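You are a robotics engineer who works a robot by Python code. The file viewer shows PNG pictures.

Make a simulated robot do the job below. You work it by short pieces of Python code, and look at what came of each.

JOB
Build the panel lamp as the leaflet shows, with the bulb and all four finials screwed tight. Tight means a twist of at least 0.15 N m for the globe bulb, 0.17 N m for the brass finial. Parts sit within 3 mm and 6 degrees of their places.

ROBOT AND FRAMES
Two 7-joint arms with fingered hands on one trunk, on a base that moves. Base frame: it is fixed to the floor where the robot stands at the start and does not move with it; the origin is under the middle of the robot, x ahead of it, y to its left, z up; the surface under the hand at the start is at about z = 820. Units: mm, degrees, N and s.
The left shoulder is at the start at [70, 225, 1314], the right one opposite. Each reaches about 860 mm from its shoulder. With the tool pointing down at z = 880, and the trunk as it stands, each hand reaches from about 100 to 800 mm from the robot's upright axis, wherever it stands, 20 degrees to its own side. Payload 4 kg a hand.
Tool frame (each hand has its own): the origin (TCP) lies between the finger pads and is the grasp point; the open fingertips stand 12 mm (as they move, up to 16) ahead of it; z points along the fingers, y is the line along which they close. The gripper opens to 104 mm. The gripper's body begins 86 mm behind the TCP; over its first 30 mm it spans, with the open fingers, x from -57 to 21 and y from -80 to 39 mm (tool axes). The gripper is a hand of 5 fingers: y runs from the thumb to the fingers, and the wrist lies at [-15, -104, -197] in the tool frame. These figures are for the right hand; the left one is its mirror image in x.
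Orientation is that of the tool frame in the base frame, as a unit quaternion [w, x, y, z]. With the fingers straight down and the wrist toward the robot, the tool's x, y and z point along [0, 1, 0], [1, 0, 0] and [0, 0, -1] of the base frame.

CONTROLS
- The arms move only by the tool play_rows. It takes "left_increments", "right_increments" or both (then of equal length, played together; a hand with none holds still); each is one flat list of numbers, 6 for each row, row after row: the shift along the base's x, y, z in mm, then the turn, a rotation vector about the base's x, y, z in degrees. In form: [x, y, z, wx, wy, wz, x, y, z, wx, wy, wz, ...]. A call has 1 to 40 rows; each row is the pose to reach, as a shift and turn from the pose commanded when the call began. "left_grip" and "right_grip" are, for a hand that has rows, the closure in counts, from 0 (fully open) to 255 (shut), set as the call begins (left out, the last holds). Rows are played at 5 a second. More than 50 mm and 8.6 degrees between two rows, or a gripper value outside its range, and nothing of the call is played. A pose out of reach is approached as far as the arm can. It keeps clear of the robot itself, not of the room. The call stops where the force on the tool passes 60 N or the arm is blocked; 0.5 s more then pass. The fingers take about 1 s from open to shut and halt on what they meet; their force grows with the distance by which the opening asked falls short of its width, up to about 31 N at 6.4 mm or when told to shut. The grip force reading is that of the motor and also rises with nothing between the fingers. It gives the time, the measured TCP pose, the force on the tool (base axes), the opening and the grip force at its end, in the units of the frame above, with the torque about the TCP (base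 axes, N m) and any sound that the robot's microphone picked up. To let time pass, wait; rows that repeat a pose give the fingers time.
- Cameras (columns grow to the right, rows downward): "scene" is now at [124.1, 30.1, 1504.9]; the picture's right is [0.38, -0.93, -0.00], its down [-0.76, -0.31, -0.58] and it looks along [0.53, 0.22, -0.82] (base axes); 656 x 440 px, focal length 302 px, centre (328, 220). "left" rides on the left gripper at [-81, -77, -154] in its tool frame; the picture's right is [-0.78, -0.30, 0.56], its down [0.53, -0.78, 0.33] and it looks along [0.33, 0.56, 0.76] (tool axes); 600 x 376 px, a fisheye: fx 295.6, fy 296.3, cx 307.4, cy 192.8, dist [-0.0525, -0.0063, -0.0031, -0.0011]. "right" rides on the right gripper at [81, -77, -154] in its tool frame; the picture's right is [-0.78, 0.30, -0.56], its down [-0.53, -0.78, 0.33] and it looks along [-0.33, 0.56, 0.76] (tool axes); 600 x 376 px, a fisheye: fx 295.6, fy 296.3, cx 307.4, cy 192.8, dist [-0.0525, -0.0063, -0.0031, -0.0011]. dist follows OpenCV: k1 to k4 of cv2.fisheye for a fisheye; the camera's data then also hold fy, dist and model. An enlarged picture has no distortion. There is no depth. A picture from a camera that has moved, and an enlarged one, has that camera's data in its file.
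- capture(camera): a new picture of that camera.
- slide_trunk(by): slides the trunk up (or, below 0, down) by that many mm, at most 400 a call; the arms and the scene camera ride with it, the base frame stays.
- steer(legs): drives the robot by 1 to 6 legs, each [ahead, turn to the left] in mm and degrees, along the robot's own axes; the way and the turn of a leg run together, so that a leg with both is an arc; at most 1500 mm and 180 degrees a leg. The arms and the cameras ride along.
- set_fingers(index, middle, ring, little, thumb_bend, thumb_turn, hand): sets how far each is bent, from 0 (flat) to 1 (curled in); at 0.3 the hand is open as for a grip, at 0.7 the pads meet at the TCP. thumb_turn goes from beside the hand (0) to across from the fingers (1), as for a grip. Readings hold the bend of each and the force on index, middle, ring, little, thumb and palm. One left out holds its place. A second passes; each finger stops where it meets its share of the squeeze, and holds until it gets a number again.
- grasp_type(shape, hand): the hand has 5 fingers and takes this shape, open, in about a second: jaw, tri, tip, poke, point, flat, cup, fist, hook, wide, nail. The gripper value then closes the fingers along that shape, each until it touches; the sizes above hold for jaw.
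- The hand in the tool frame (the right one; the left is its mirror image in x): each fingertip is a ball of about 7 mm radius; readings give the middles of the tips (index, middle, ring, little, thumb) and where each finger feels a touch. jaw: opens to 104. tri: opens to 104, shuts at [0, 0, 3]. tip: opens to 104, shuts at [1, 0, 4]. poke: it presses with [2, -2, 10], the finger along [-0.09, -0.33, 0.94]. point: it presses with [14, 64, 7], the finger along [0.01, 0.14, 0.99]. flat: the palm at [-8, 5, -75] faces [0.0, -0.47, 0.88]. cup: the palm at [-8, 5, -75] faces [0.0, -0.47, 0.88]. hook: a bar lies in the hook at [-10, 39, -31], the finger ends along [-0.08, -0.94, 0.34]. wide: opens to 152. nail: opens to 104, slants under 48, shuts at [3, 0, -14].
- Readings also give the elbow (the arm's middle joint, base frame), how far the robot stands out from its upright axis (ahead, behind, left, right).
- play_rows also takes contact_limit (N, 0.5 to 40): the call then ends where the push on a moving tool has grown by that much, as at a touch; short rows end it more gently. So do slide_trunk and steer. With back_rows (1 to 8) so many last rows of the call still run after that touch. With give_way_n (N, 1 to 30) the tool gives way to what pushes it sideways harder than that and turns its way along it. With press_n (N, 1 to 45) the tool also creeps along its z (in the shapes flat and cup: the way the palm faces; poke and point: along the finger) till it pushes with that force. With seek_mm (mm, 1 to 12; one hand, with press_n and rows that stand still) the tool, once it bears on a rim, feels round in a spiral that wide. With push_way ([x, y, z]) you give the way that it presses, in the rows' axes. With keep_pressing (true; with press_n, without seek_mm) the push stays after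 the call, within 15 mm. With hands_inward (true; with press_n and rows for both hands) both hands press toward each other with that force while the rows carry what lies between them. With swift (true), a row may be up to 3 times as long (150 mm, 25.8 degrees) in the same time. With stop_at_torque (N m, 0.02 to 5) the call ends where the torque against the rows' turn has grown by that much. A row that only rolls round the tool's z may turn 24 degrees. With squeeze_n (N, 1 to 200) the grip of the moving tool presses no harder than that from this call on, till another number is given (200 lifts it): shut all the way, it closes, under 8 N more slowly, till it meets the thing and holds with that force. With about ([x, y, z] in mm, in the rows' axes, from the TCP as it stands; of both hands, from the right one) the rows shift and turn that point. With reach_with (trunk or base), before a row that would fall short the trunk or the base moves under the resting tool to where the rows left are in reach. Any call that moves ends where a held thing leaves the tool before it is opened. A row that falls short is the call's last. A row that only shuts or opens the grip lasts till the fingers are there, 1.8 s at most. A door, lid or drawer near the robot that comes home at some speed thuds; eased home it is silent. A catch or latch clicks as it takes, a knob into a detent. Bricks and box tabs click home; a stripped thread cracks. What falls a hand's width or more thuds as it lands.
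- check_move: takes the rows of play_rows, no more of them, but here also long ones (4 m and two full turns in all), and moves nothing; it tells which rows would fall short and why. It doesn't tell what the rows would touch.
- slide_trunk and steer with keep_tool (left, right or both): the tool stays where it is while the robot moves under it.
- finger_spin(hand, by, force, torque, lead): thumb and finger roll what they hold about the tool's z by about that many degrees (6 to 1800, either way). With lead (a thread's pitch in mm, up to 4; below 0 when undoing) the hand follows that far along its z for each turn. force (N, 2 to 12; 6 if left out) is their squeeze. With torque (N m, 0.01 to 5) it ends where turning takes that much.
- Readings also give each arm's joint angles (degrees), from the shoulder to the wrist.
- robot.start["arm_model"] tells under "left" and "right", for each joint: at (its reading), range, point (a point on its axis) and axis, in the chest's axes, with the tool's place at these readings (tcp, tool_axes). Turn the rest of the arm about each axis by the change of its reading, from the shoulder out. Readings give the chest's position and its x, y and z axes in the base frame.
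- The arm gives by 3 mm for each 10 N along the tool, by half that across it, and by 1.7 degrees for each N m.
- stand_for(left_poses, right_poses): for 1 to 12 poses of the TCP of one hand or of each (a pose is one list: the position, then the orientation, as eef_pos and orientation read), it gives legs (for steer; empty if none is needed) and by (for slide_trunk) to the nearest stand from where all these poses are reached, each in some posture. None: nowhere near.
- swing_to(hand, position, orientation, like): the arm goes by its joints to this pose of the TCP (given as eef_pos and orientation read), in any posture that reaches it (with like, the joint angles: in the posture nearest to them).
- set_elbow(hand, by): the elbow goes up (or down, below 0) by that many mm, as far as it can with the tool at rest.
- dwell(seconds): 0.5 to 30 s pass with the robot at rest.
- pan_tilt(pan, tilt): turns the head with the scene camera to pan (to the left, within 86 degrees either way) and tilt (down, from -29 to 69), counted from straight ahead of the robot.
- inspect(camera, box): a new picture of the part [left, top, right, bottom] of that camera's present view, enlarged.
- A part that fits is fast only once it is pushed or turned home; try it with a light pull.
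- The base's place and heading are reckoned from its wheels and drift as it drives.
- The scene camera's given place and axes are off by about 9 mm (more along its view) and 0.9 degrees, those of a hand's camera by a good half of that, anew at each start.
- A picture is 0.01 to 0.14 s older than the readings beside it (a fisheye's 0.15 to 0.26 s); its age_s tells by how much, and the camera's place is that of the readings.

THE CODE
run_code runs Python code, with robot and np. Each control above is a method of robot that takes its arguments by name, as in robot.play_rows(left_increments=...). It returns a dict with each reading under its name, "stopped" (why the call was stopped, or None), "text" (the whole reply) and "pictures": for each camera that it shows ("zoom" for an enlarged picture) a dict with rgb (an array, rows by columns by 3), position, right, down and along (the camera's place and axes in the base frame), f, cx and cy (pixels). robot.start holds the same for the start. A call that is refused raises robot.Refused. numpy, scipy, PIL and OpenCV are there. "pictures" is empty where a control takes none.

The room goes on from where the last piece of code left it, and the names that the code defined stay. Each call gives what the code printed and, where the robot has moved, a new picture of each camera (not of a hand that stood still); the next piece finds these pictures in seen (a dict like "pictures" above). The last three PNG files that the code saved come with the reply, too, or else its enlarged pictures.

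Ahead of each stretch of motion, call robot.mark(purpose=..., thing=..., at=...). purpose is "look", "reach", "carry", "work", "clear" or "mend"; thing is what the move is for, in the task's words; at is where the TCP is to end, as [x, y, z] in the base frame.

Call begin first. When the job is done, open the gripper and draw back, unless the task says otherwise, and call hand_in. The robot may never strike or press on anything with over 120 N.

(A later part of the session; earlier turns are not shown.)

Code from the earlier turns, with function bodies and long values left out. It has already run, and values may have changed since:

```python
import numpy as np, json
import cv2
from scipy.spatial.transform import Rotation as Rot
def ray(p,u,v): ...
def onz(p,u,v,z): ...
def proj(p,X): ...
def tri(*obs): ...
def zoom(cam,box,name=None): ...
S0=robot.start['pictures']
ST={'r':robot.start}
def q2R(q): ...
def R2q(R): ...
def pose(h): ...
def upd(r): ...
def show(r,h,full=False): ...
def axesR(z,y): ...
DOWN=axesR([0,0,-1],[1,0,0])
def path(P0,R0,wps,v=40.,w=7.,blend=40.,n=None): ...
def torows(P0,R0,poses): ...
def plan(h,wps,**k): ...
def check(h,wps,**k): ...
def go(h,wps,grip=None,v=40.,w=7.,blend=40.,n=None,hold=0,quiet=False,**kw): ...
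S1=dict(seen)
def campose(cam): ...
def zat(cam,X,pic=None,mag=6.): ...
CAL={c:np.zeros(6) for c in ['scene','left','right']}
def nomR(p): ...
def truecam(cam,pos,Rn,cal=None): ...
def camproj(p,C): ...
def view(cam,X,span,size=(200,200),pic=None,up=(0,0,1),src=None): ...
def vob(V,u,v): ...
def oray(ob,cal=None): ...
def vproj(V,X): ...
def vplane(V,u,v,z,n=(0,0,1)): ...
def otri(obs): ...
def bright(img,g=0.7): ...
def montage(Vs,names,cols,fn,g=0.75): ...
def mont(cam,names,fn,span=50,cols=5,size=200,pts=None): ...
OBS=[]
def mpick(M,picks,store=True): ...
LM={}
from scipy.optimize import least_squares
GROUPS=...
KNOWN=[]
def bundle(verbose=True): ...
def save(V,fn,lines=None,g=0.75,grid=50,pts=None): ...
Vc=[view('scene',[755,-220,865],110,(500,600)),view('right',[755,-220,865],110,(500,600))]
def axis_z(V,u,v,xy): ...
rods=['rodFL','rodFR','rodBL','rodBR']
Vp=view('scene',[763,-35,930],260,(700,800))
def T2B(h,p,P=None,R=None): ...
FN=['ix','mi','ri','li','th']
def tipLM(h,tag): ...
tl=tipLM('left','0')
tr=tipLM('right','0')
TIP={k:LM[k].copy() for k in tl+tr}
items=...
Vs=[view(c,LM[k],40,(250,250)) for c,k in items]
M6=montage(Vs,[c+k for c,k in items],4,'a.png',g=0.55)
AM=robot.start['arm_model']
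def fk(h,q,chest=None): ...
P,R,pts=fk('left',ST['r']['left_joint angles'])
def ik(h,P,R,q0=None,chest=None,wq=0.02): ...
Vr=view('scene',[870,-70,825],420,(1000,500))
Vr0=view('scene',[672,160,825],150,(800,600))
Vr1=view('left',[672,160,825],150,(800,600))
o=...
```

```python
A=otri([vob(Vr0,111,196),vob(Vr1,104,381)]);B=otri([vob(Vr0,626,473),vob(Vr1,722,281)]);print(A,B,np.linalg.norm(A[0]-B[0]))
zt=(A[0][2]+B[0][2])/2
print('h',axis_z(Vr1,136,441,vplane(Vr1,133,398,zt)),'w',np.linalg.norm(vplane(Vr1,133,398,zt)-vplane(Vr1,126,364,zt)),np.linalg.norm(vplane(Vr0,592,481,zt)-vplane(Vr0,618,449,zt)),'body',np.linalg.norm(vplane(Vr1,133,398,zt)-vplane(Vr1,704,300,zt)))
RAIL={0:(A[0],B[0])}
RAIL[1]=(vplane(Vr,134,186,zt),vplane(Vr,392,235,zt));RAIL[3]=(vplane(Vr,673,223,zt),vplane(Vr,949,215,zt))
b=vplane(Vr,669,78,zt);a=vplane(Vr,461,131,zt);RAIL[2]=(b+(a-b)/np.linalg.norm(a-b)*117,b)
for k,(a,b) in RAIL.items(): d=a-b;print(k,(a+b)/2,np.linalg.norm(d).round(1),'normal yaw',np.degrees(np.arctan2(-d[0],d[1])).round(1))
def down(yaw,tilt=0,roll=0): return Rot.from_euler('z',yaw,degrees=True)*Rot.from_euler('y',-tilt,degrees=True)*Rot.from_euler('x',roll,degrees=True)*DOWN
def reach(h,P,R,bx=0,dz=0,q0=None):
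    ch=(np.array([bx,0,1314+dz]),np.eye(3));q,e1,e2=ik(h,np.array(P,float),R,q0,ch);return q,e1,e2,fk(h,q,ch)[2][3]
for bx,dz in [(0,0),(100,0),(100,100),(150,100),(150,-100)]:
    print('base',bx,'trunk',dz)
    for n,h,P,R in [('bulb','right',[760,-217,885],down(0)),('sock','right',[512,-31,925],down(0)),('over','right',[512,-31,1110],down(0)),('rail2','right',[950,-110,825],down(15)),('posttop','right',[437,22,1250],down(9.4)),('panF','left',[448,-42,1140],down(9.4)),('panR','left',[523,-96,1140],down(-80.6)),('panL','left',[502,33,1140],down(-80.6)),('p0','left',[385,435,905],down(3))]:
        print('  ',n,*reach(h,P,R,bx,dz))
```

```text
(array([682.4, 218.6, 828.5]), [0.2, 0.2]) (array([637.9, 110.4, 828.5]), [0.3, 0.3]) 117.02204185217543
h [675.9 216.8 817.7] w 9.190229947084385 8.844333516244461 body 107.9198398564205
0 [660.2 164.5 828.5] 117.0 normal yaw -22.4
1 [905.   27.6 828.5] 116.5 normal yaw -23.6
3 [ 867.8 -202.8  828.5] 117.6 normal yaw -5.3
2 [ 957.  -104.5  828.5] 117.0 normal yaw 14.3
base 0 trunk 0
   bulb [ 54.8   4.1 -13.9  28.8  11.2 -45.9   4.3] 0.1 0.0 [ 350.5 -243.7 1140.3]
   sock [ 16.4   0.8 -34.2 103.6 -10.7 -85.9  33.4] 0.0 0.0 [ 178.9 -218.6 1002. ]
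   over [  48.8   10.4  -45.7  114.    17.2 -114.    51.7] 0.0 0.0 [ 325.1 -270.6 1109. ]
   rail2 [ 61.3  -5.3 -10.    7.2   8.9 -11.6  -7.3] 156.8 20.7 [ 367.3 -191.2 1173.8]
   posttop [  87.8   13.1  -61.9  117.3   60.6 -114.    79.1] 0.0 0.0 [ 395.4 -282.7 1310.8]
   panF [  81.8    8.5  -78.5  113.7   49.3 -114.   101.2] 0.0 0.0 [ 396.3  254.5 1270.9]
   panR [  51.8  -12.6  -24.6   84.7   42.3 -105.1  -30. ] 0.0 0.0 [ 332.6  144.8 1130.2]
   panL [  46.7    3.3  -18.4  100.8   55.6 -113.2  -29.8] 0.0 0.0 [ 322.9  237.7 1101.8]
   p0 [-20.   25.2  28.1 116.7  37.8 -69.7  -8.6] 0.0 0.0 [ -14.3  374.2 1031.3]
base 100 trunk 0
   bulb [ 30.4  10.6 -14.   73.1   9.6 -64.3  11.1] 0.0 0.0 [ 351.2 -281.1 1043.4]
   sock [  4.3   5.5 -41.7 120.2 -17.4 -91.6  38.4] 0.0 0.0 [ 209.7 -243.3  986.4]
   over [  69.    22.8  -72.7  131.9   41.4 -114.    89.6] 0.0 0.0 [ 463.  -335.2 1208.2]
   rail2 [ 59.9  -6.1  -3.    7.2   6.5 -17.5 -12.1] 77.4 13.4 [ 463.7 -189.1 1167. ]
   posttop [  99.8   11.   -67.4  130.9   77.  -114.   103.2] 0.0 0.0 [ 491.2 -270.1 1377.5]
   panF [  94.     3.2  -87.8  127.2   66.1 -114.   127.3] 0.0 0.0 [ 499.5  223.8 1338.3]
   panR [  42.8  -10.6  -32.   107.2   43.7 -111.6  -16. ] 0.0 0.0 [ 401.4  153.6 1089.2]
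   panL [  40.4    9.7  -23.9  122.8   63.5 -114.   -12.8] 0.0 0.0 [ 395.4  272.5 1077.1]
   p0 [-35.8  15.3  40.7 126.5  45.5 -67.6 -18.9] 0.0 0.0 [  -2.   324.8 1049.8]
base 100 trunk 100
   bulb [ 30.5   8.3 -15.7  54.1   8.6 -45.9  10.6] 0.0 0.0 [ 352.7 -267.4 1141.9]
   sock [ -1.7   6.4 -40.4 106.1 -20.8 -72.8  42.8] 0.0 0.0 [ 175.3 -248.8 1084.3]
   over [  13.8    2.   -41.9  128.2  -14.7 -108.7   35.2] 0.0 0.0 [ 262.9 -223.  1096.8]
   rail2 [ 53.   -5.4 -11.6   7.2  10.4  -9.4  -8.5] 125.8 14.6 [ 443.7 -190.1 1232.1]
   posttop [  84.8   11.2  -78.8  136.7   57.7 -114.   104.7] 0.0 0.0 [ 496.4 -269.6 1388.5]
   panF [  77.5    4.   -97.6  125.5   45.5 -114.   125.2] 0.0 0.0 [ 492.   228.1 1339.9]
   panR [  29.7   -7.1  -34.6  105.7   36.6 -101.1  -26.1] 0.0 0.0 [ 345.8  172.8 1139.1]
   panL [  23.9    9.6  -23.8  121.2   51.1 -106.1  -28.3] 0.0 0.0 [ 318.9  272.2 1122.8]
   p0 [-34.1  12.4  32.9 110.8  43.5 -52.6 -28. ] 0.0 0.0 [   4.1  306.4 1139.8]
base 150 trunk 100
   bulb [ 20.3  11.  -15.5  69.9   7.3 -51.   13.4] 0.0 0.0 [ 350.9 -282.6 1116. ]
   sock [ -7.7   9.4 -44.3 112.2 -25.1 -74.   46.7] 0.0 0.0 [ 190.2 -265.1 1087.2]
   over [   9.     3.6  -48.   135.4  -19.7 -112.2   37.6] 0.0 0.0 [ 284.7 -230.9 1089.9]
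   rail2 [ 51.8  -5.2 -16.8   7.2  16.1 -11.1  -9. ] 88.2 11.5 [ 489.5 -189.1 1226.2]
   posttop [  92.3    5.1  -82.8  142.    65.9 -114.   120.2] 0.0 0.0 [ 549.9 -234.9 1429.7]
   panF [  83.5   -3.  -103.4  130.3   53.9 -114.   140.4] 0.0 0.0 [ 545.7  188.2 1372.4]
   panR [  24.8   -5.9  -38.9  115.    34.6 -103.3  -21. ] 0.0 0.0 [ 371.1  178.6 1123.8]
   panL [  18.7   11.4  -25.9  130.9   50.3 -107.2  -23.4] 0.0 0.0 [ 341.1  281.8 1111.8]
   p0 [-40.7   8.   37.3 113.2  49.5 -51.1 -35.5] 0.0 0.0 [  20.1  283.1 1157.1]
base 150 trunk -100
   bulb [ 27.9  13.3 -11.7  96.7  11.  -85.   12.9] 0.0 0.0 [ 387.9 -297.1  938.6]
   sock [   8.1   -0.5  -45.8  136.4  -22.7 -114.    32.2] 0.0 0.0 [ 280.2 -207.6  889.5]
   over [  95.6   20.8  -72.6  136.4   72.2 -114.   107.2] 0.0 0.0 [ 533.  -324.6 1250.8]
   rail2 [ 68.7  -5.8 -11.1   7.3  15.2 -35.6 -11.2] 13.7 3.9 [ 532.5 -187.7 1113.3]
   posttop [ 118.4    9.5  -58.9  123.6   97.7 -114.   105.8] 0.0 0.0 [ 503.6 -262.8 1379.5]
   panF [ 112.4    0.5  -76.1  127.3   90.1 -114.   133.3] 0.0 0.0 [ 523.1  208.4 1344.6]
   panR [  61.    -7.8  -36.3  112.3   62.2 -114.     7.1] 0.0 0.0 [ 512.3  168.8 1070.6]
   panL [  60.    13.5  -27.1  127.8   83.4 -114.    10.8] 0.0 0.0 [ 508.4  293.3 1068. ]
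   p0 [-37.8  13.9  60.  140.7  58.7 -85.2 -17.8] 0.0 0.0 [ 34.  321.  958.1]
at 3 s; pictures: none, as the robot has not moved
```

```python
robot.mark(purpose='reach',thing='globe bulb',at=[759,-217,890])
r=upd(robot.grasp_type(shape='tip',hand='right'));show(r,'right');print(r['right_fingertips'],r['right_bend'])
wp=[([640,-217,1045],down(0)),([757,-217,975],down(0)),([758,-217,945],down(0))]
check('right',wp)
r=go('right',wp,grip=75);print(r['right_fingertips'],r['chest position'])
```

```text
t 4.0 stopped: None
  eef_pos [453.3, -184.2, 1076.4] | contact_force [-0.3, 0.0, 0.8] | wrist_torque [0.01, 0.02, -0.03] | opening 97.6 | grasp_force 0.1 | finger forces [0.0, 0.0, 0.0, 0.0, 0.0, 0.0] | joint angles [20.0, 13.3, -12.7, 135.0, 9.6, -115.0, 20.3]
[[0.3, 58.0, 2.2], [-8.5, -2.5, -45.6], [-25.9, -6.3, -52.4], [-35.7, -10.1, -55.1], [0.0, -59.0, 2.0]] [0.31, 0.92, 0.93, 0.92, 0.33, 0.97]
11 rows: every row is in reach
right fingertips at the last pose, as now bent (base frame): [[815.0, -218.0, 943.0], [754.0, -227.0, 991.0], [750.0, -244.0, 998.0], [748.0, -254.0, 1002.0], [698.0, -218.0, 943.0]]
t 6.8 stopped: None
  eef_pos [757.6, -218.3, 945.1] | contact_force [0.3, -0.3, -0.6] | wrist_torque [0.02, -0.01, 0.01] | opening 71.5 | grasp_force 0.0 | finger forces [0.0, 0.0, 0.0, 0.0, 0.0, 0.0] | joint angles [53.5, 8.7, -20.6, 44.6, 16.1, -58.4, 9.2]
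   ["right joints allow a turn about the tool's z of: [50.0, -30.0]"]
[[-0.3, 43.0, 3.3], [-9.3, -3.1, -48.0], [-25.3, -7.2, -55.1], [-35.9, -8.2, -60.7], [0.3, -43.8, 2.5]] [0.5, -0.5, 1314.2]
at 7 s; pictures: scene, right
```

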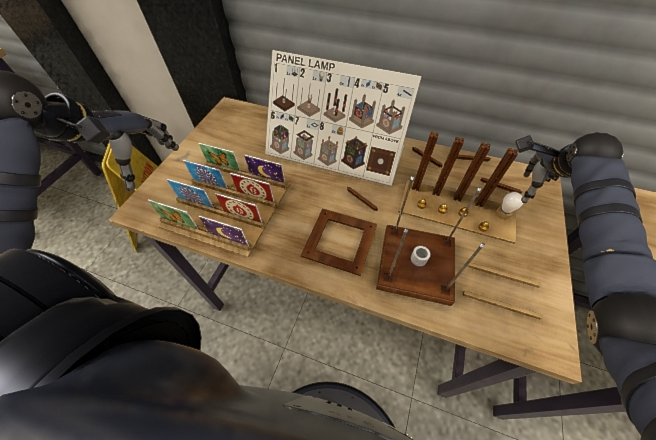

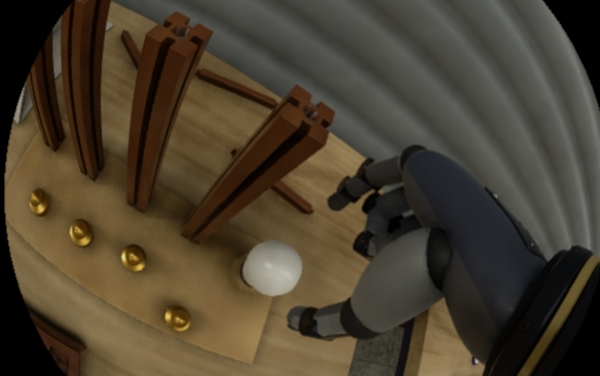

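```python
names=['post2','post3','fin0','fin1','fin2','fin3','bulb']
M7=mont('right',names,'a.png',span=60,cols=4,size=250)
```

```text
at 7 s; pictures: a.png
```

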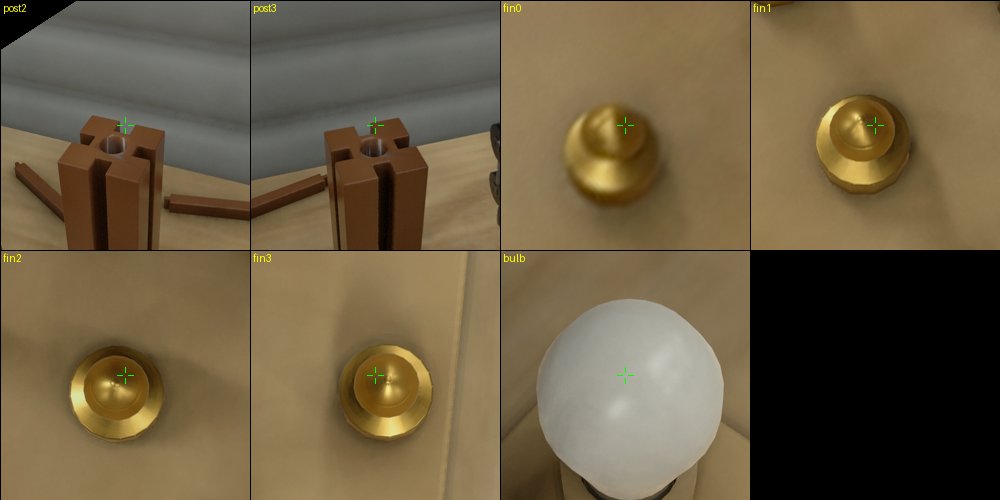

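```python
o=mpick(M7,dict(post2=(114,146),post3=(374,146),fin0=(612,131),fin1=(862,130),fin2=(116,387),fin3=(386,385),bulb=(630,391)))
o['fin0']['sig']=0.9
bundle(('rod','sock','post','fin','bulb','fhB'))
```

```text
scene mrad/mm [-11.7 -18.7  -8.8  -5.6   1.2 -10.8] sd [1.8 1.6 0.9 1.4 1.2 0.8]
left mrad/mm [-7.1  0.9 11.6 -1.1 -1.5 -2.3] sd [1.9 2.2 1.2 0.8 0.7 1. ]
right mrad/mm [ 0.  -8.2 -1.5 -8.1 -5.9  2. ] sd [1.5 1.5 1.3 0.6 0.6 1. ]
rms 0.36 [('post0', 'left', np.float64(1.4)), ('fhBR', 'left', np.float64(1.0)), ('bulb', 'left', np.float64(0.9)), ('rodFL', 'left', np.float64(0.8)), ('fhBL', 'left', np.float64(0.7)), ('post2', 'right', np.float64(0.7))]
bulb [ 755.3 -215.8  883.3] [1.1 0.8 1.5]
fhBL [564.5 240.1 824.8] [0.9 0.6 1.1]
fhBR [572.2 109.9 824.8] [0.9 0.6 1.1]
fin0 [696.3  -0.7 844.2] [1.  0.6 1.2]
fin1 [701.9 -58.1 844.2] [0.9 0.6 1.2]
fin2 [ 712.  -112.7  844.2] [0.9 0.7 1.2]
fin3 [ 685.  -169.9  844.2] [0.9 0.7 1.2]
post0 [ 756.6   30.8 1022.2] [1.4 0.6 1.2]
post1 [ 760.1  -29.4 1022.2] [1.4 0.6 1.2]
post2 [ 762.5  -89.4 1022.2] [1.3 0.6 1.2]
post3 [ 766.6 -149.1 1022.2] [1.4 0.7 1.2]
rodBL [ 564.8   43.8 1058.3] [1.1 0.6 1.1]
rodBR [ 586.   -84.6 1058.3] [1.1 0.6 1.1]
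rodFL [ 436.5   22.5 1058.3] [0.8 0.7 1.1]
rodFR [ 458.2 -106.3 1058.3] [0.9 0.7 1.1]
sock [510.5 -31.3 881.2] [1.1 0.6 1.9]
at 7 s; pictures: none, as the robot has not moved
```

```python
Rp=Rot.from_euler('z',3.3,degrees=True)
names=[]
for i in (2,3):
    for n,(a,b) in dict(fl=(-10,10),fr=(-10,-10),bl=(10,10),br=(10,-10)).items():
        k=f'c{i}{n}';LM[k]=LM['post%d'%i]+Rp.apply([a,b,0]);names.append(k)
for i in (0,1,2,3):
    for n,(a,b) in dict(fl=(-10,10),fr=(-10,-10)).items():
        k=f'd{i}{n}';LM[k]=LM['post%d'%i]+Rp.apply([a,b,-199]);names.append(k)
LM['ra3R']=RAIL[3][1]+[-4,0,0];LM['ra2R']=RAIL[2][1]+[-4,0,0];LM['ra3L']=RAIL[3][0]+[-4,0,0];LM['ra1R']=RAIL[1][1]+[-4,0,0]
names+=['ra3R','ra2R','ra3L','ra1R']
M8=mont('right',names,'a.png',span=30);M9=mont('scene',names,'b.png',span=30)
```

```text
at 7 s; pictures: a.png, b.png
```

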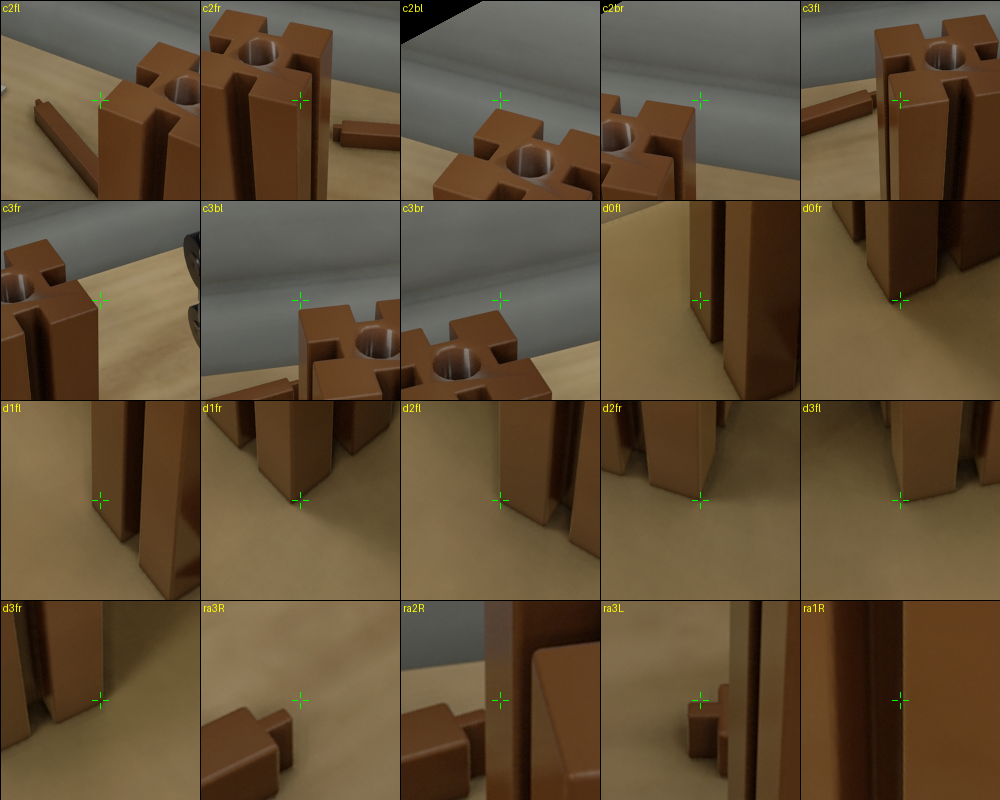

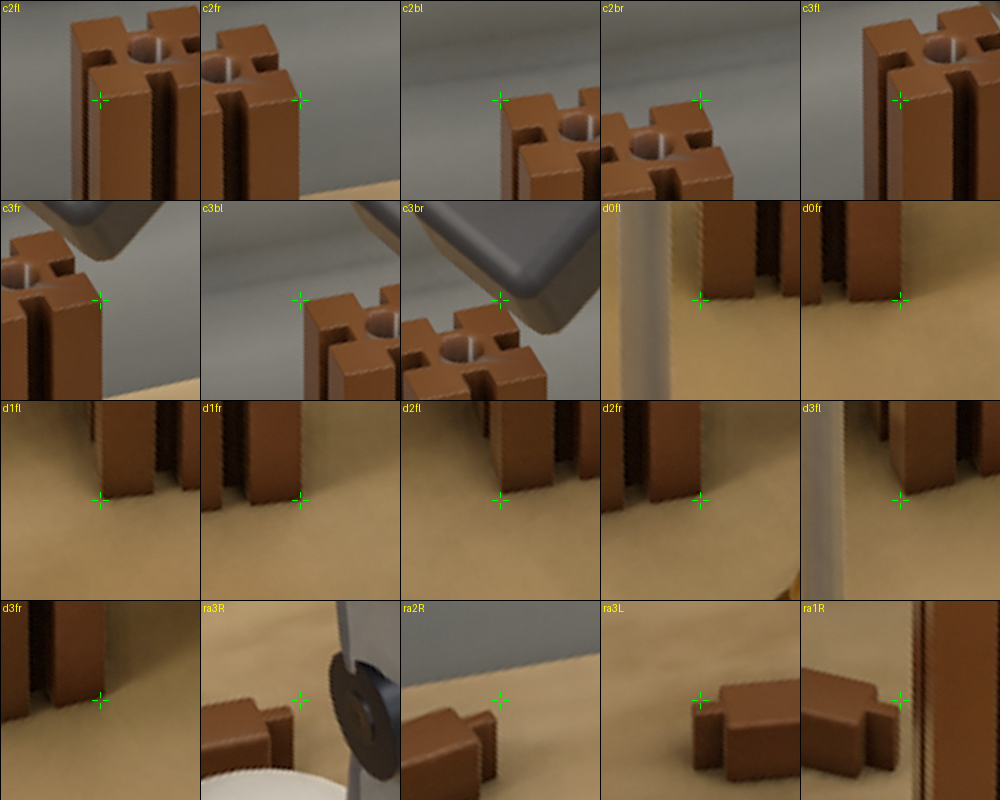

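```python
mpick(M8,dict(c2fl=(98,110),c2fr=(300,102),c2bl=(499,108),c2br=(696,107),c3fl=(897,107),c3fr=(98,305),c3bl=(299,311),c3br=(501,310),d0fl=(690,306),d0fr=(890,303),d1fl=(92,505),d1fr=(292,503),d2fl=(500,500),d2fr=(700,498),d3fl=(903,500),d3fr=(103,705),ra3R=(289,712),ra3L=(688,710)))
mpick(M9,dict(c2fl=(99,100),c2fr=(299,98),c2bl=(501,100),c2br=(702,100),c3fl=(901,101),c3fr=(101,301),c3bl=(305,301),c3br=(505,302),d0fl=(703,298),d0fr=(902,299),d1fl=(103,497),d1fr=(301,499),d2fl=(503,493),d2fr=(701,493),d3fl=(906,493),d3fr=(104,698),ra3R=(292,709),ra3L=(693,708)))
for ob in OBS:
    if ob['name'].startswith(('fin','bulb')): ob['sig']=1.0
    elif ob['name'].startswith(('c2','c3','post','fh','rod')) and 'sig' not in ob: ob['sig']=0.3
GROUPS[1]+=[k for k in LM if k[:2] in('c2','c3')];GROUPS.append([k for k in LM if k[0]=='d' and k[1].isdigit()]);GROUPS.append(['ra3R','ra3L'])
VERT=[('c2fl','d2fl'),('c2fr','d2fr'),('c3fl','d3fl'),('c3fr','d3fr')]
def bundle(verbose=True,jt=0.3,jr=1.0):
    names=sorted({o['name'] for o in OBS});ix={n:i for i,n in enumerate(names)};cams=['scene','left','right']
    key=lambda o:(o['cam'],)+tuple(np.round(o['pos'],1))
    keys=sorted({key(o) for o in OBS});kx={k:i for i,k in enumerate(keys)}
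    oi=np.array([ix[o['name']] for o in OBS]);ci=np.array([cams.index(o['cam']) for o in OBS]);ki=np.array([kx[key(o)] for o in OBS])
    P=np.array([o['pos'] for o in OBS]);RN=np.array([o['Rn'] for o in OBS]);C=np.array([o['c'] for o in OBS]);sg=np.array([o.get('sig',0.45) for o in OBS])
    nk=len(keys);X0=np.array([LM[n] for n in names])
    def errs(x):
        cal=x[:18].reshape(3,6);X=x[18:18+3*len(names)].reshape(-1,3);J=x[18+3*len(names):].reshape(-1,6)
        Rc=Rot.from_rotvec(cal[:,:3]/1000).as_matrix()
        o=P+np.einsum('nij,nj->ni',RN,cal[ci,3:])+J[ki,:3];d=np.einsum('nij,njk,nk->ni',RN,Rc[ci],C);d=d+np.cross(J[ki,3:]/1000,d)
        e=X[oi]-o;e=e-d*np.sum(e*d,1)[:,None];return cal,X,J,e
    def f(x):
        cal,X,J,e=errs(x)
        r=[(e/sg[:,None]).ravel(),(cal/np.array([[9,9,9,4,4,7],[5.5,5.5,5.5,3,3,4],[5.5,5.5,5.5,3,3,4]])).ravel(),(J/np.array([jt]*3+[jr]*3)).ravel()]
        for g in GROUPS:
            z=X[[ix[n] for n in g if n in ix],2]
            if len(z)>1:r.append((z-z.mean())/0.2)
        for a,b in VERT: r.append((X[ix[a],:2]-X[ix[b],:2])/0.3)
        r.append([(X[ix[n],a]-v)/s_ for n,a,v,s_ in KNOWN if n in ix])
        r.append((X-X0).ravel()/200)
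        return np.concatenate(r)
    x0=np.concatenate([np.concatenate([np.r_[CAL[c][:3]*1000,CAL[c][3:]] for c in cams]),X0.ravel(),np.zeros(6*nk)])
    sol=least_squares(f,x0,loss='soft_l1',f_scale=2.);cal,X,J,e=errs(sol.x)
    cov=np.linalg.inv(sol.jac.T@sol.jac);sd=np.sqrt(np.diag(cov))
    for i,c in enumerate(cams):
        CAL[c]=np.r_[cal[i,:3]/1000,cal[i,3:]];print(c,'mrad/mm',cal[i],'sd',sd[6*i:6*i+6])
    for n in names: LM[n]=X[ix[n]].copy()
    en=np.linalg.norm(e,axis=1);print('rms',np.sqrt((en**2).mean()).round(2),'cost',round(sol.cost,1),[(OBS[i]['name'],OBS[i]['cam'],float(en[i].round(1))) for i in np.argsort(-en)[:8]])
    for k,j in zip(keys,J): print('  jit',k[0],np.array(k[1:]),j)
    if verbose:
        for n in names:
            if verbose is True or n.startswith(verbose): print(n,LM[n],sd[18+3*ix[n]:21+3*ix[n]])
bundle(('rod','sock','post','fin','bulb','fhB','d3','ra','c3'))
```

```text
scene mrad/mm [-10.7 -19.4  -8.8  -5.1   1.7 -10.5] sd [1.6 1.5 1.2 1.2 1.  0.8]
left mrad/mm [-6.7  0.8 11.2 -1.2 -1.5 -2.8] sd [1.9 2.1 1.4 0.7 0.7 0.9]
right mrad/mm [ 0.7 -8.7  0.5 -8.  -5.8  1.8] sd [1.5 1.3 1.4 0.6 0.6 1. ]
rms 0.3 cost 44.2 [('post0', 'left', 1.4), ('rodFL', 'left', 1.0), ('fhBR', 'left', 0.9), ('bulb', 'left', 0.7), ('T0lix', 'scene', 0.6), ('p0R', 'scene', 0.6), ('fhBL', 'left', 0.5), ('c2fl', 'right', 0.5)]
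  jit left [ 291.2  440.7 1244.1] [ 0.  -0.2  0.2 -0.7 -0.5 -0.6]
  jit left [ 447.7   50.2 1262.9] [-0.   0.2 -0.1  1.   0.8  0.5]
  jit right [ 375.7 -103.8 1230. ] [-0.3  0.1 -0.8 -0.1  0.7  0.7]
  jit right [ 679.3 -136.9 1097.5] [ 0.3 -0.1  0.7  0.3 -0.6 -0.6]
  jit scene [ 123.8   30.  1503.9] [-0.  -0.  -0.   0.1  0.1  0.3]
  jit scene [ 123.9   30.2 1505.6] [-0.   0.   0.  -0.1  0.  -0.1]
bulb [ 755.2 -215.6  883.6] [1.8 1.2 2.2]
c3bl [ 775.5 -138.5 1022. ] [1.1 0.7 1. ]
c3br [ 776.6 -158.5 1022. ] [1.1 0.7 1. ]
c3fl [ 756.2 -139.4 1021.9] [1.  0.7 1. ]
c3fr [ 757.1 -159.3 1022.1] [1.  0.7 1. ]
d3fl [ 756.3 -139.6  824.4] [1.  0.7 1.3]
d3fr [ 756.9 -159.3  824.3] [1.  0.7 1.3]
fhBL [564.1 239.9 826.2] [0.9 0.6 1.3]
fhBR [571.6 109.9 826.2] [0.9 0.5 1.3]
fin0 [696.6  -0.2 844.1] [1.2 0.8 1.4]
fin1 [702.2 -57.6 844.1] [1.2 0.8 1.4]
fin2 [ 712.2 -112.2  844.1] [1.2 0.9 1.4]
fin3 [ 685.1 -169.5  844.1] [1.2 0.9 1.4]
post0 [ 757.   31. 1022.] [1.1 0.6 1. ]
post1 [ 760.6  -29.2 1022. ] [1.1 0.6 1. ]
post2 [ 763.1  -89.2 1022. ] [1.  0.6 1. ]
post3 [ 767.1 -149.1 1022. ] [1.1 0.7 1. ]
ra3L [ 870.5 -142.6  826.1] [1.8 0.8 2.1]
ra3R [ 859.9 -259.9  826.1] [1.8 1.2 2.1]
rodBL [ 564.6   43.9 1058.5] [0.9 0.6 1. ]
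rodBR [ 585.8  -84.4 1058.6] [1.  0.6 1. ]
rodFL [ 436.4   22.6 1058.6] [0.7 0.6 1. ]
rodFR [ 457.9 -106.1 1058.5] [0.8 0.6 1. ]
sock [510.2 -31.  882.1] [1.1 0.6 1.9]
at 7 s; pictures: none, as the robot has not moved
```

```python
def camtool(h,st,pic):
    R=q2R(st[h+'_orientation']);return R.inv().apply(pic['position']-np.array(st[h+'_eef_pos'])),np.round(R.inv().apply(pic['along']),4).tolist(),np.round(R.inv().apply(pic['right']),4).tolist()
print(camtool('right',robot.start,S0['right']),camtool('left',robot.start,S0['left']),sep='\n')
c=robot.capture(camera='right');print(c.keys());print(camtool('right',ST['r'],c['pictures']['right']),camtool('left',ST['r'],campose('left')),sep='\n')
print(ST['r']['right_orientation'],ST['r']['left_eef_pos'],ST['r']['left_orientation'])
now=campose('scene')
for p in (S0['scene'],S1['scene'],now):
    a=cv2.cvtColor(p['rgb'],cv2.COLOR_RGB2GRAY)[200:300,380:470].astype(np.float32);b=cv2.cvtColor(now['rgb'],cv2.COLOR_RGB2GRAY)[200:300,380:470].astype(np.float32)
    w=np.eye(2,3,dtype=np.float32);cv2.findTransformECC(a,b,w,cv2.MOTION_TRANSLATION)
    print(p['position'],np.round(p['along'],4).tolist(),np.round(p['right'],4).tolist(),w[:,2].round(3).tolist())
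P,R,_=fk('right',ST['r']['right_joint angles']);print(P,R2q(R))
```

```text
(array([  80.2,  -77.9, -153.7]), [-0.3331, 0.5562, 0.7614], [-0.7781, 0.294, -0.5552])
(array([ -80.7,  -77.6, -153.5]), [0.3333, 0.557, 0.7607], [-0.7749, -0.2978, 0.5576])
dict_keys(['stopped', 'text', 'taken', 'pictures'])
(array([  81.4,  -78.7, -152.2]), [-0.3342, 0.558, 0.7596], [-0.7759, 0.2946, -0.5577])
(array([ -79.8,  -78.1, -154.4]), [0.3345, 0.5549, 0.7617], [-0.7744, -0.2986, 0.5578])
[-0.001, 0.707, 0.707, -0.001] [369.2, 520.2, 1089.9] [0.0, 0.706, 0.708, 0.0]
[ 124.1   30.1 1504.9] [0.5341, 0.2174, -0.817] [0.3769, -0.9263, -0.0001] [0.006000000052154064, -0.3199999928474426]
[ 123.9   30.2 1505.6] [0.5342, 0.2173, -0.8169] [0.3769, -0.9263, 0.0001] [0.057999998331069946, -0.39800000190734863]
[ 123.8   30.  1503.9] [0.5343, 0.2174, -0.8168] [0.3768, -0.9263, 0.0] [-0.0, 0.0]
[ 757.7 -218.   946.2] [-8.614205939538807e-05, 0.7069653332595094, 0.7072481340561522, 0.00029499645328709477]
at 7 s; pictures: none, as the robot has not moved
```

```python
CT={'left':[],'right':[]}
def addCT(h,st,pic):
    R=q2R(st[h+'_orientation']);m=np.array([-1,1,1]) if h=='left' else np.ones(3)
    CT[h].append((R.inv().apply(pic['position']-np.array(st[h+'_eef_pos'])),R.inv()*Rot.from_matrix(nomR(pic))))
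for h in CT: addCT(h,robot.start,S0[h])
LASTP={}
def camintool(h):
    o='left' if h=='right' else 'right';Mx=np.diag([-1.,1,1])
    ps=[p for p,_ in CT[h]]+[Mx@p for p,_ in CT[o]]
    Rs=[r for _,r in CT[h]]+[Rot.from_matrix(Mx@r.as_matrix()@Mx) for _,r in CT[o]]
    return np.mean(ps,0),Rot.concatenate(Rs).mean()
def handpose(h,pos,Rn):
    p,Rc=camintool(h);R=Rot.from_matrix(Rn)*Rc.inv();return np.array(pos)-R.apply(p),R
def pose(h):
    pic=campose(h);k=tuple(ST['r'][h+'_eef_pos'])
    if LASTP.get(h)!=k and np.linalg.norm(ST['r'][h+'_contact_force'])<3: addCT(h,ST['r'],pic)
    LASTP[h]=k
    return handpose(h,pic['position'],nomR(pic))
def ypr(R):
    e=(R*DOWN.inv()).as_euler('ZYX',degrees=True);return np.round([e[0],-e[1],e[2]],2).tolist()
def st(h):
    P,R=pose(h);print('  pose',h,P,'yaw,tilt,roll',ypr(R),'tips',[ST['r'][h+'_fingertips'][i] for i in (0,1,4)])
st('right');st('left');print(camintool('right')[0],camintool('left')[0])
r=go('right',[([755.8,-215.7,886],down(0))],v=25,contact_limit=None) if False else go('right',[([755.8,-215.7,886],down(0))],v=22)
st('right')
V=view('right',[755.8,-215.7,883.5],130,(700,700),up=(1,0,0));save(V,'a.png',pts=[LM['bulb']]+[T2B('right',ST['r']['right_fingertips'][i]) for i in (0,4)])
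V=view('scene',[755.8,-215.7,883.5],130,(700,700));save(V,'b.png',pts=[LM['bulb']]+[T2B('right',ST['r']['right_fingertips'][i]) for i in (0,4)])
```

```text
pose right [ 757.1 -217.8  944.3] yaw,tilt,roll [-0.01, -0.09, -0.04] tips [[-0.3, 43.0, 3.3], [-9.3, -3.1, -48.0], [0.3, -43.8, 2.5]]
  pose left [ 368.9  521.1 1090.8] yaw,tilt,roll [0.09, -0.15, 0.11] tips [[-5.7, 57.8, 3.0], [11.2, 59.0, 4.2], [-0.1, -59.5, 2.0]]
[  80.5  -78.1 -153.4] [ -80.5  -78.1 -153.4]
t 8.1 stopped: None
  eef_pos [756.7, -215.2, 887.2] | contact_force [-0.3, -0.1, 0.7] | wrist_torque [-0.02, 0.01, 0.05] | opening 71.5 | grasp_force 0.0 | finger forces [0.0, 0.1, 0.1, 0.1, 0.0, 0.0] | joint angles [53.6, 6.3, -20.7, 32.9, 15.8, -47.5, 7.7]
   ["right joints allow a turn about the tool's z of: [40.0, -20.0]"]
  pose right [ 757.3 -214.2  885.8] yaw,tilt,roll [-0.02, 0.01, 0.04] tips [[-0.3, 43.0, 3.3], [-9.3, -3.1, -48.0], [0.3, -43.8, 2.5]]
at 8 s; pictures: scene, right, a.png, b.png
```

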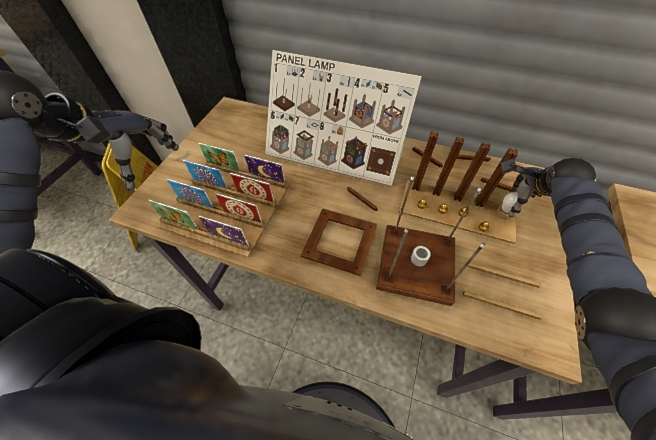

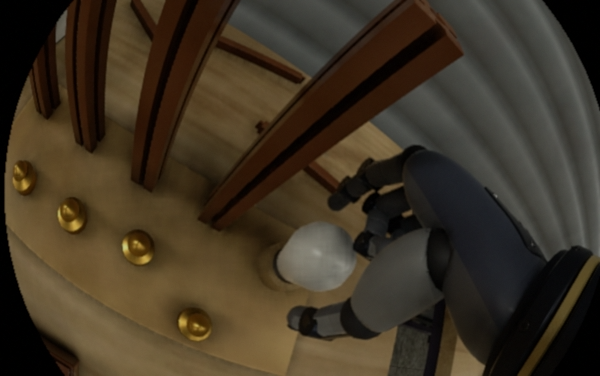

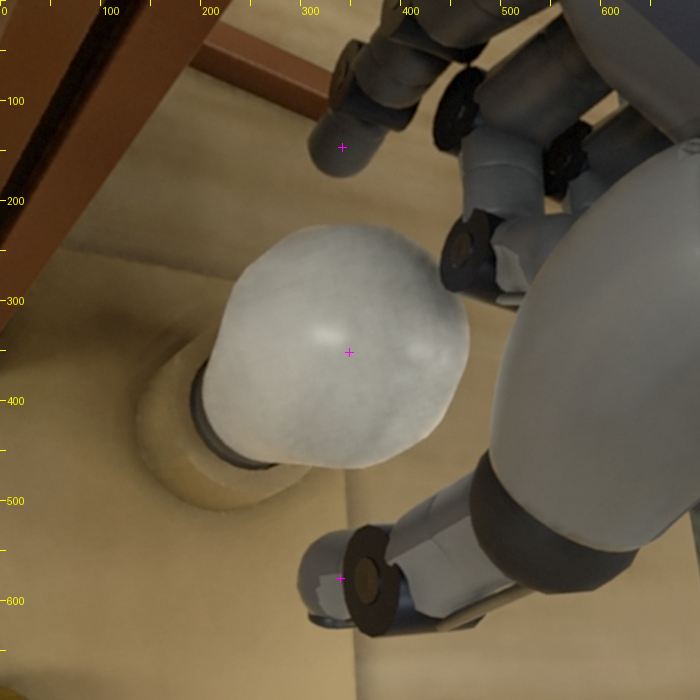

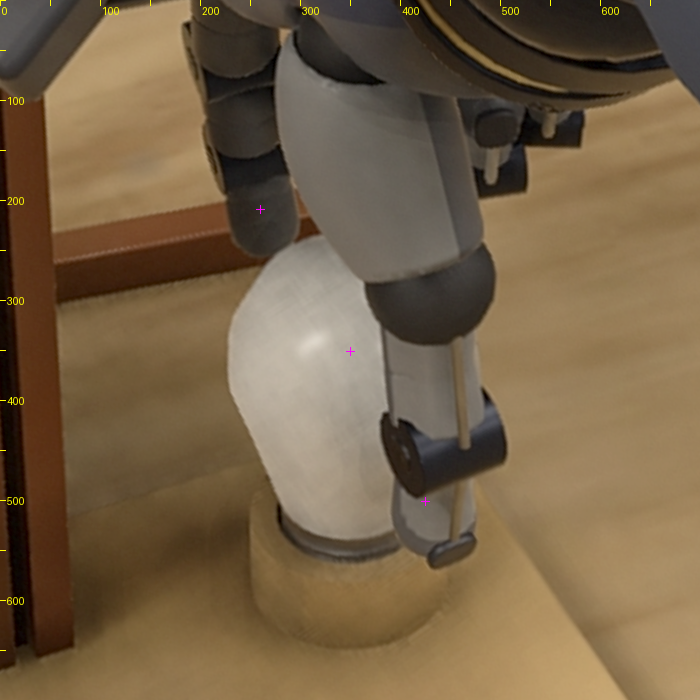

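```python
CMD={'right':(np.array([756.7,-214.9,886.7]),down(0)),'left':(np.array([370.,520,1090]),down(0))}
def play(h,poses,grip=None,quiet=False,**kw):
    P0,R0=CMD[h];rows=torows(P0,R0,poses);a={h+'_increments':rows}
    if grip is not None:a[h+'_grip']=grip
    r=upd(robot.play_rows(**a,**kw))
    if r['stopped'] or any(k in kw for k in('press_n','give_way_n','seek_mm')): CMD[h]=pose(h)
    else: CMD[h]=(np.array(poses[-1][0],float),poses[-1][1])
    if not quiet: show(r,h);st(h)
    return r
def go(h,wps,grip=None,v=40.,w=7.,blend=40.,n=None,hold=0,**kw):
    ps=path(*CMD[h],wps,v=v,w=w,blend=blend,n=n);ps+=ps[-1:]*hold
    return play(h,ps,grip,**kw)
def plan(h,wps,**k): return torows(*CMD[h],path(*CMD[h],wps,**k))
def rel(h,d,drot=None,n=2,**kw):
    P,R=CMD[h];R2=R if drot is None else Rot.from_rotvec(np.radians(drot))*R
    return go(h,[(P+np.array(d,float),R2)],n=n,**kw)
r=rel('right',[-0.5,-1.2,0],n=3,grip=255,squeeze_n=8)
V=view('right',[755.8,-215.7,883.5],130,(700,700),up=(1,0,0));save(V,'a.png',pts=[LM['bulb']]+[T2B('right',ST['r']['right_fingertips'][i]) for i in (0,4)])
```

```text
t 10.5 stopped: None
  eef_pos [754.9, -216.3, 886.5] | contact_force [-0.2, 0.2, 0.4] | wrist_torque [-0.01, -0.01, -0.02] | opening 38.2 | grasp_force 8.3 | finger forces [7.7, 0.0, 0.0, 0.1, 7.5, 0.1] | joint angles [53.2, 6.5, -20.7, 33.5, 15.8, -47.8, 7.7]
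   ["right joints allow a turn about the tool's z of: [40.0, -20.0]"]
  pose right [ 756.  -216.6  886.7] yaw,tilt,roll [-0.13, -0.06, -0.03] tips [[0.1, 25.6, 4.8], [-9.3, -3.9, -55.9], [0.7, -30.3, 2.7]]
at 11 s; pictures: scene, right, a.png
```

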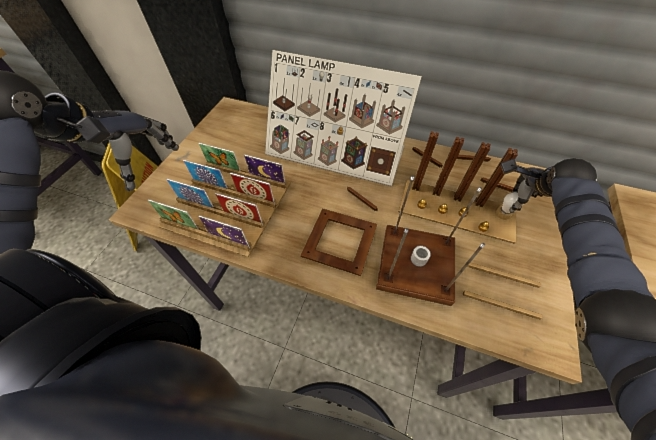

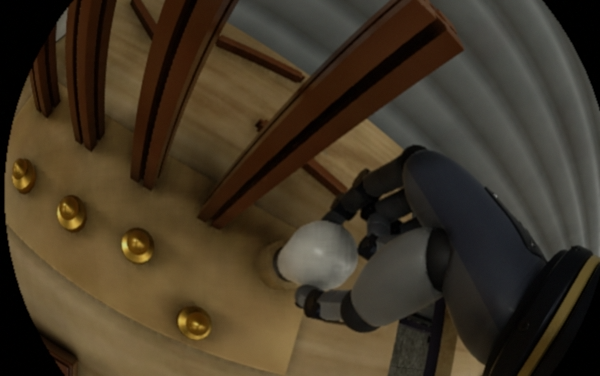

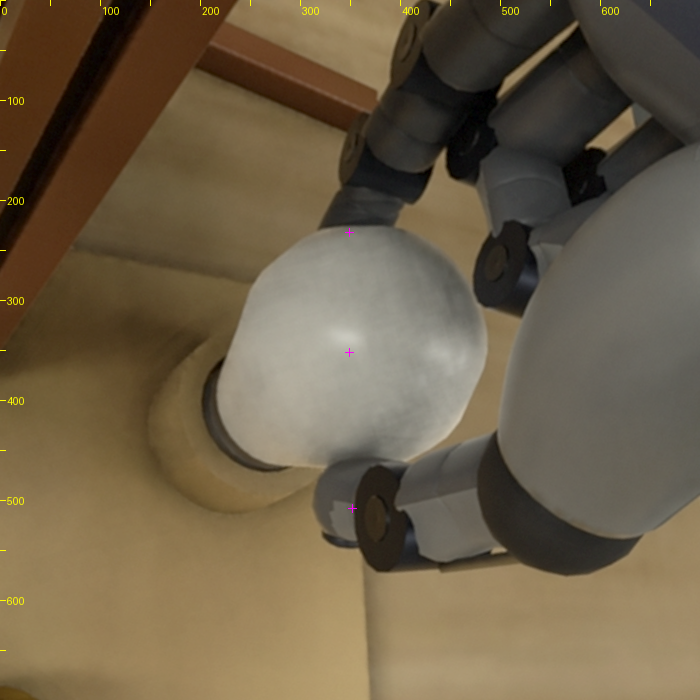

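```python
now2=campose('scene')
for p in (S0['scene'],S1['scene'],now,now2):
    out=[]
    for (a0,a1,b0,b1) in [(200,300,380,470),(60,180,270,400),(140,250,150,290)]:
        a=cv2.cvtColor(p['rgb'],cv2.COLOR_RGB2GRAY)[a0:a1,b0:b1].astype(np.float32);b=cv2.cvtColor(now['rgb'],cv2.COLOR_RGB2GRAY)[a0:a1,b0:b1].astype(np.float32)
        w=np.eye(2,3,dtype=np.float32)
        try: cv2.findTransformECC(a,b,w,cv2.MOTION_TRANSLATION)
        except Exception as e: pass
        out.append(np.round(w[:,2].astype(float),2).tolist())
    print(p['position'],out,'pred',np.round(proj(now,[512,-30,860])-proj(p,[512,-30,860]),2).tolist())
print([np.round(p,1).tolist() for p,_ in CT['right']]);print(fk('right',ST['r']['right_joint angles'])[0],ST['r']['chest position'])
```

```text
[ 124.1   30.1 1504.9] [[0.01, -0.32], [-0.17, -0.32], [-0.25, -0.36]] pred [0.05, -0.23]
[ 123.9   30.2 1505.6] [[0.06, -0.4], [-0.04, -0.48], [-0.13, -0.36]] pred [0.1, -0.33]
[ 123.8   30.  1503.9] [[-0.0, 0.0], [-0.0, 0.0], [0.0, 0.0]] pred [0.0, 0.0]
[ 124.    30.3 1503.9] [[-0.14, -0.06], [-0.08, 0.02], [-0.05, 0.01]] pred [-0.08, -0.04]
[[80.2, -77.9, -153.7], [81.4, -78.7, -152.2], [81.4, -77.6, -151.8], [80.4, -76.5, -153.4]]
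[ 755.1 -216.6  886.7] [0.7, -0.2, 1314.2]
at 11 s; pictures: none, as the robot has not moved
```

```python
wp=[([756.2,-216.1,950],down(0)),([640,-215,1075],down(0)),([535,-150,1112],down(-1)),([511,-33,1112],down(-2)),([511,-31,1060],down(-2)),([511,-31,975],down(-2))]
check('right',wp,blend=30)
ps=path(*CMD['right'],wp,blend=30);q=None
RODS=np.array([LM[k] for k in rods])
for P,R in ps:
    q,e1,e2=ik('right',P,R,q);pts=fk('right',q)[2]
    print(P,'rod dist',np.linalg.norm(RODS[:,:2]-P[:2],axis=1).min().round(0),q,'elbow',pts[3],e1)
```

```text
17 rows: every row is in reach
right fingertips at the last pose, as now bent (base frame): [[535.0, -33.0, 971.0], [505.0, -41.0, 1031.0], [502.0, -56.0, 1038.0], [501.0, -68.0, 1043.0], [480.0, -31.0, 972.0]]
[ 756.2 -216.1  900. ] rod dist 215.0 [ 53.    7.  -20.7  36.5  15.6 -50.3   8.3] elbow [ 344.2 -258.3 1131.8] 0.0
[ 754.1 -216.1  935.8] rod dist 214.0 [ 52.3   8.5 -20.5  44.9  15.6 -57.6   9.5] elbow [ 341.1 -267.2 1129.1] 0.0
[ 737.8 -215.9  969.4] rod dist 201.0 [ 49.6  10.7 -20.1  56.9  15.6 -66.1  11.4] elbow [ 330.6 -280.  1117.6] 0.0
[ 710.9 -215.7  998.7] rod dist 181.0 [ 46.1  13.1 -19.4  69.5  15.9 -74.5  13.4] elbow [ 316.4 -293.5 1104.1] 0.0
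[ 683.7 -215.4 1028. ] rod dist 164.0 [ 43.9  14.9 -18.6  79.9  16.5 -82.1  15.1] elbow [ 306.3 -304.2 1096.4] 0.0
[ 656.4 -214.8 1057. ] rod dist 148.0 [ 42.5  16.4 -17.7  88.9  17.3 -89.3  16.6] elbow [ 299.8 -312.6 1092.7] 0.0
[ 626.8 -205.9 1078.5] rod dist 128.0 [ 41.1  16.8 -17.4  97.2  17.3 -95.9  18.9] elbow [ 293.8 -315.1 1087.6] 0.0
[ 594.6 -186.9 1091. ] rod dist 103.0 [  39.3   16.1  -18.4  105.1   16.1 -101.9   22.2] elbow [ 287.3 -310.5 1079.7] 0.0
[ 562.1 -166.8 1102.5] rod dist 86.0 [  38.1   14.8  -19.9  112.4   14.6 -107.9   25.4] elbow [ 283.3 -302.7 1073.4] 0.0
[ 536.9 -140.9 1110.5] rod dist 75.0 [  37.9   12.4  -22.8  117.    12.1 -112.8   28.7] elbow [ 284.1 -288.3 1069.9] 0.0
[ 525.6 -104.3 1112. ] rod dist 63.0 [  41.7   13.6  -32.   117.5   14.7 -114.    38.9] elbow [ 298.3 -292.7 1084.4] 0.0
[ 517.6  -65.1 1112. ] rod dist 71.0 [  47.6   14.3  -42.4  116.1   18.6 -114.    50.3] elbow [ 319.1 -293.9 1107.5] 0.0
[ 512.   -37.6 1099.7] rod dist 87.0 [  47.2   11.1  -45.9  114.5   15.6 -113.7   52.7] elbow [ 319.5 -274.9 1102.5] 0.0
[ 511.   -31.4 1064.9] rod dist 92.0 [  43.6   12.   -48.6  113.3   12.8 -109.2   54.1] elbow [ 305.  -279.  1087.5] 0.0
[ 511.   -31.  1024.9] rod dist 92.0 [  39.7   13.6  -50.9  111.6   10.2 -103.5   55.2] elbow [ 287.6 -287.7 1072.9] 0.0
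[511.  -31.  988.3] rod dist 92.0 [ 36.5  14.8 -52.8 109.3   7.9 -98.1  56.3] elbow [ 272.6 -294.1 1061.8] 0.0
[511. -31. 975.] rod dist 92.0 [ 35.4  15.1 -53.4 108.3   7.  -96.1  56.8] elbow [ 267.4 -295.9 1058.3] 0.0
at 11 s; pictures: scene
```

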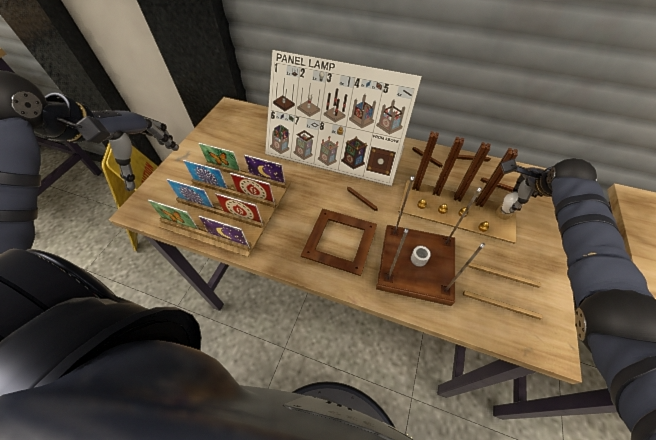

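```python
robot.mark(purpose='carry',thing='globe bulb',at=[511,-31,930])
r=go('right',wp,blend=30,v=33)
print(r['right_elbow'])
```

```text
t 15.1 stopped: None
  eef_pos [509.2, -32.4, 973.0] | contact_force [-0.1, 0.2, -0.1] | wrist_torque [-0.02, -0.04, 0.03] | opening 38.2 | grasp_force 8.1 | finger forces [7.3, 0.0, 0.1, 0.0, 7.3, 0.0] | joint angles [36.3, 16.3, -54.8, 108.6, 8.0, -95.4, 58.2]
   ["right joints allow a turn about the tool's z of: [30.0, -230.0]"]
  pose right [509.3 -30.9 974.1] yaw,tilt,roll [-1.82, 0.14, 0.05] tips [[0.1, 25.6, 4.8], [-9.1, -2.9, -59.0], [-0.2, -28.8, 2.9]]
[268.0, -307.2, 1063.3]
at 15 s; pictures: scene, right
```

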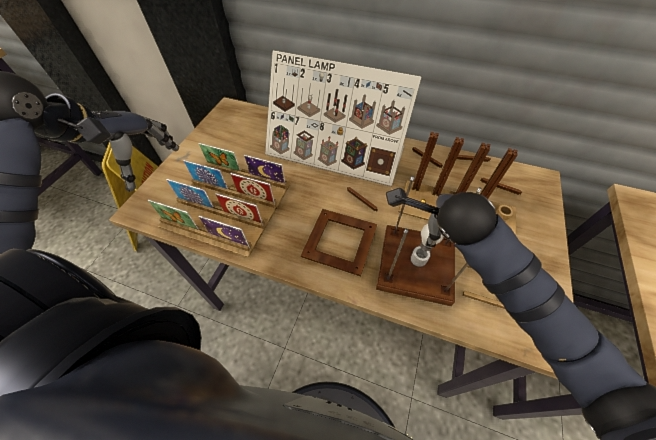

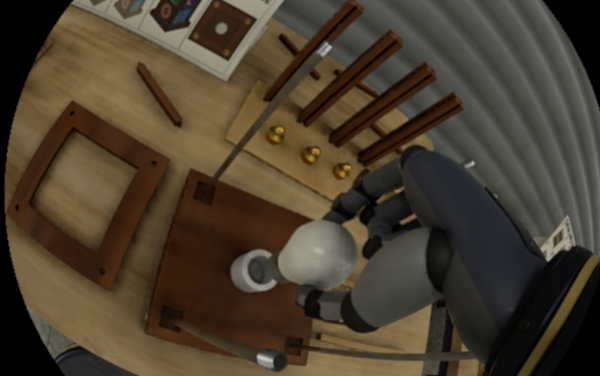

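```python
def circle(c,r,n=40,R=None):
    a=np.linspace(0,2*np.pi,n+1);p=np.column_stack([r*np.cos(a),r*np.sin(a),0*a])
    return np.array(c)+(p if R is None else R.apply(p))
sk=LM['sock']
Vs=[view(c,sk+[0,0,40],130,(500,700)) for c in ('scene','right')]
Mb=montage(Vs,['scene','right'],2,'a.png')
names=['rodFL','rodBL','rodBR','sock','fhBR','fhFR','fhBL','fhFL','post0','post1','post2','post3','d0fl','d0fr','d1fl','d1fr','d2fl','d2fr','fin0','fin1']
M10=mont('right',names,'b.png',span=40)
```

```text
at 15 s; pictures: a.png, b.png
```

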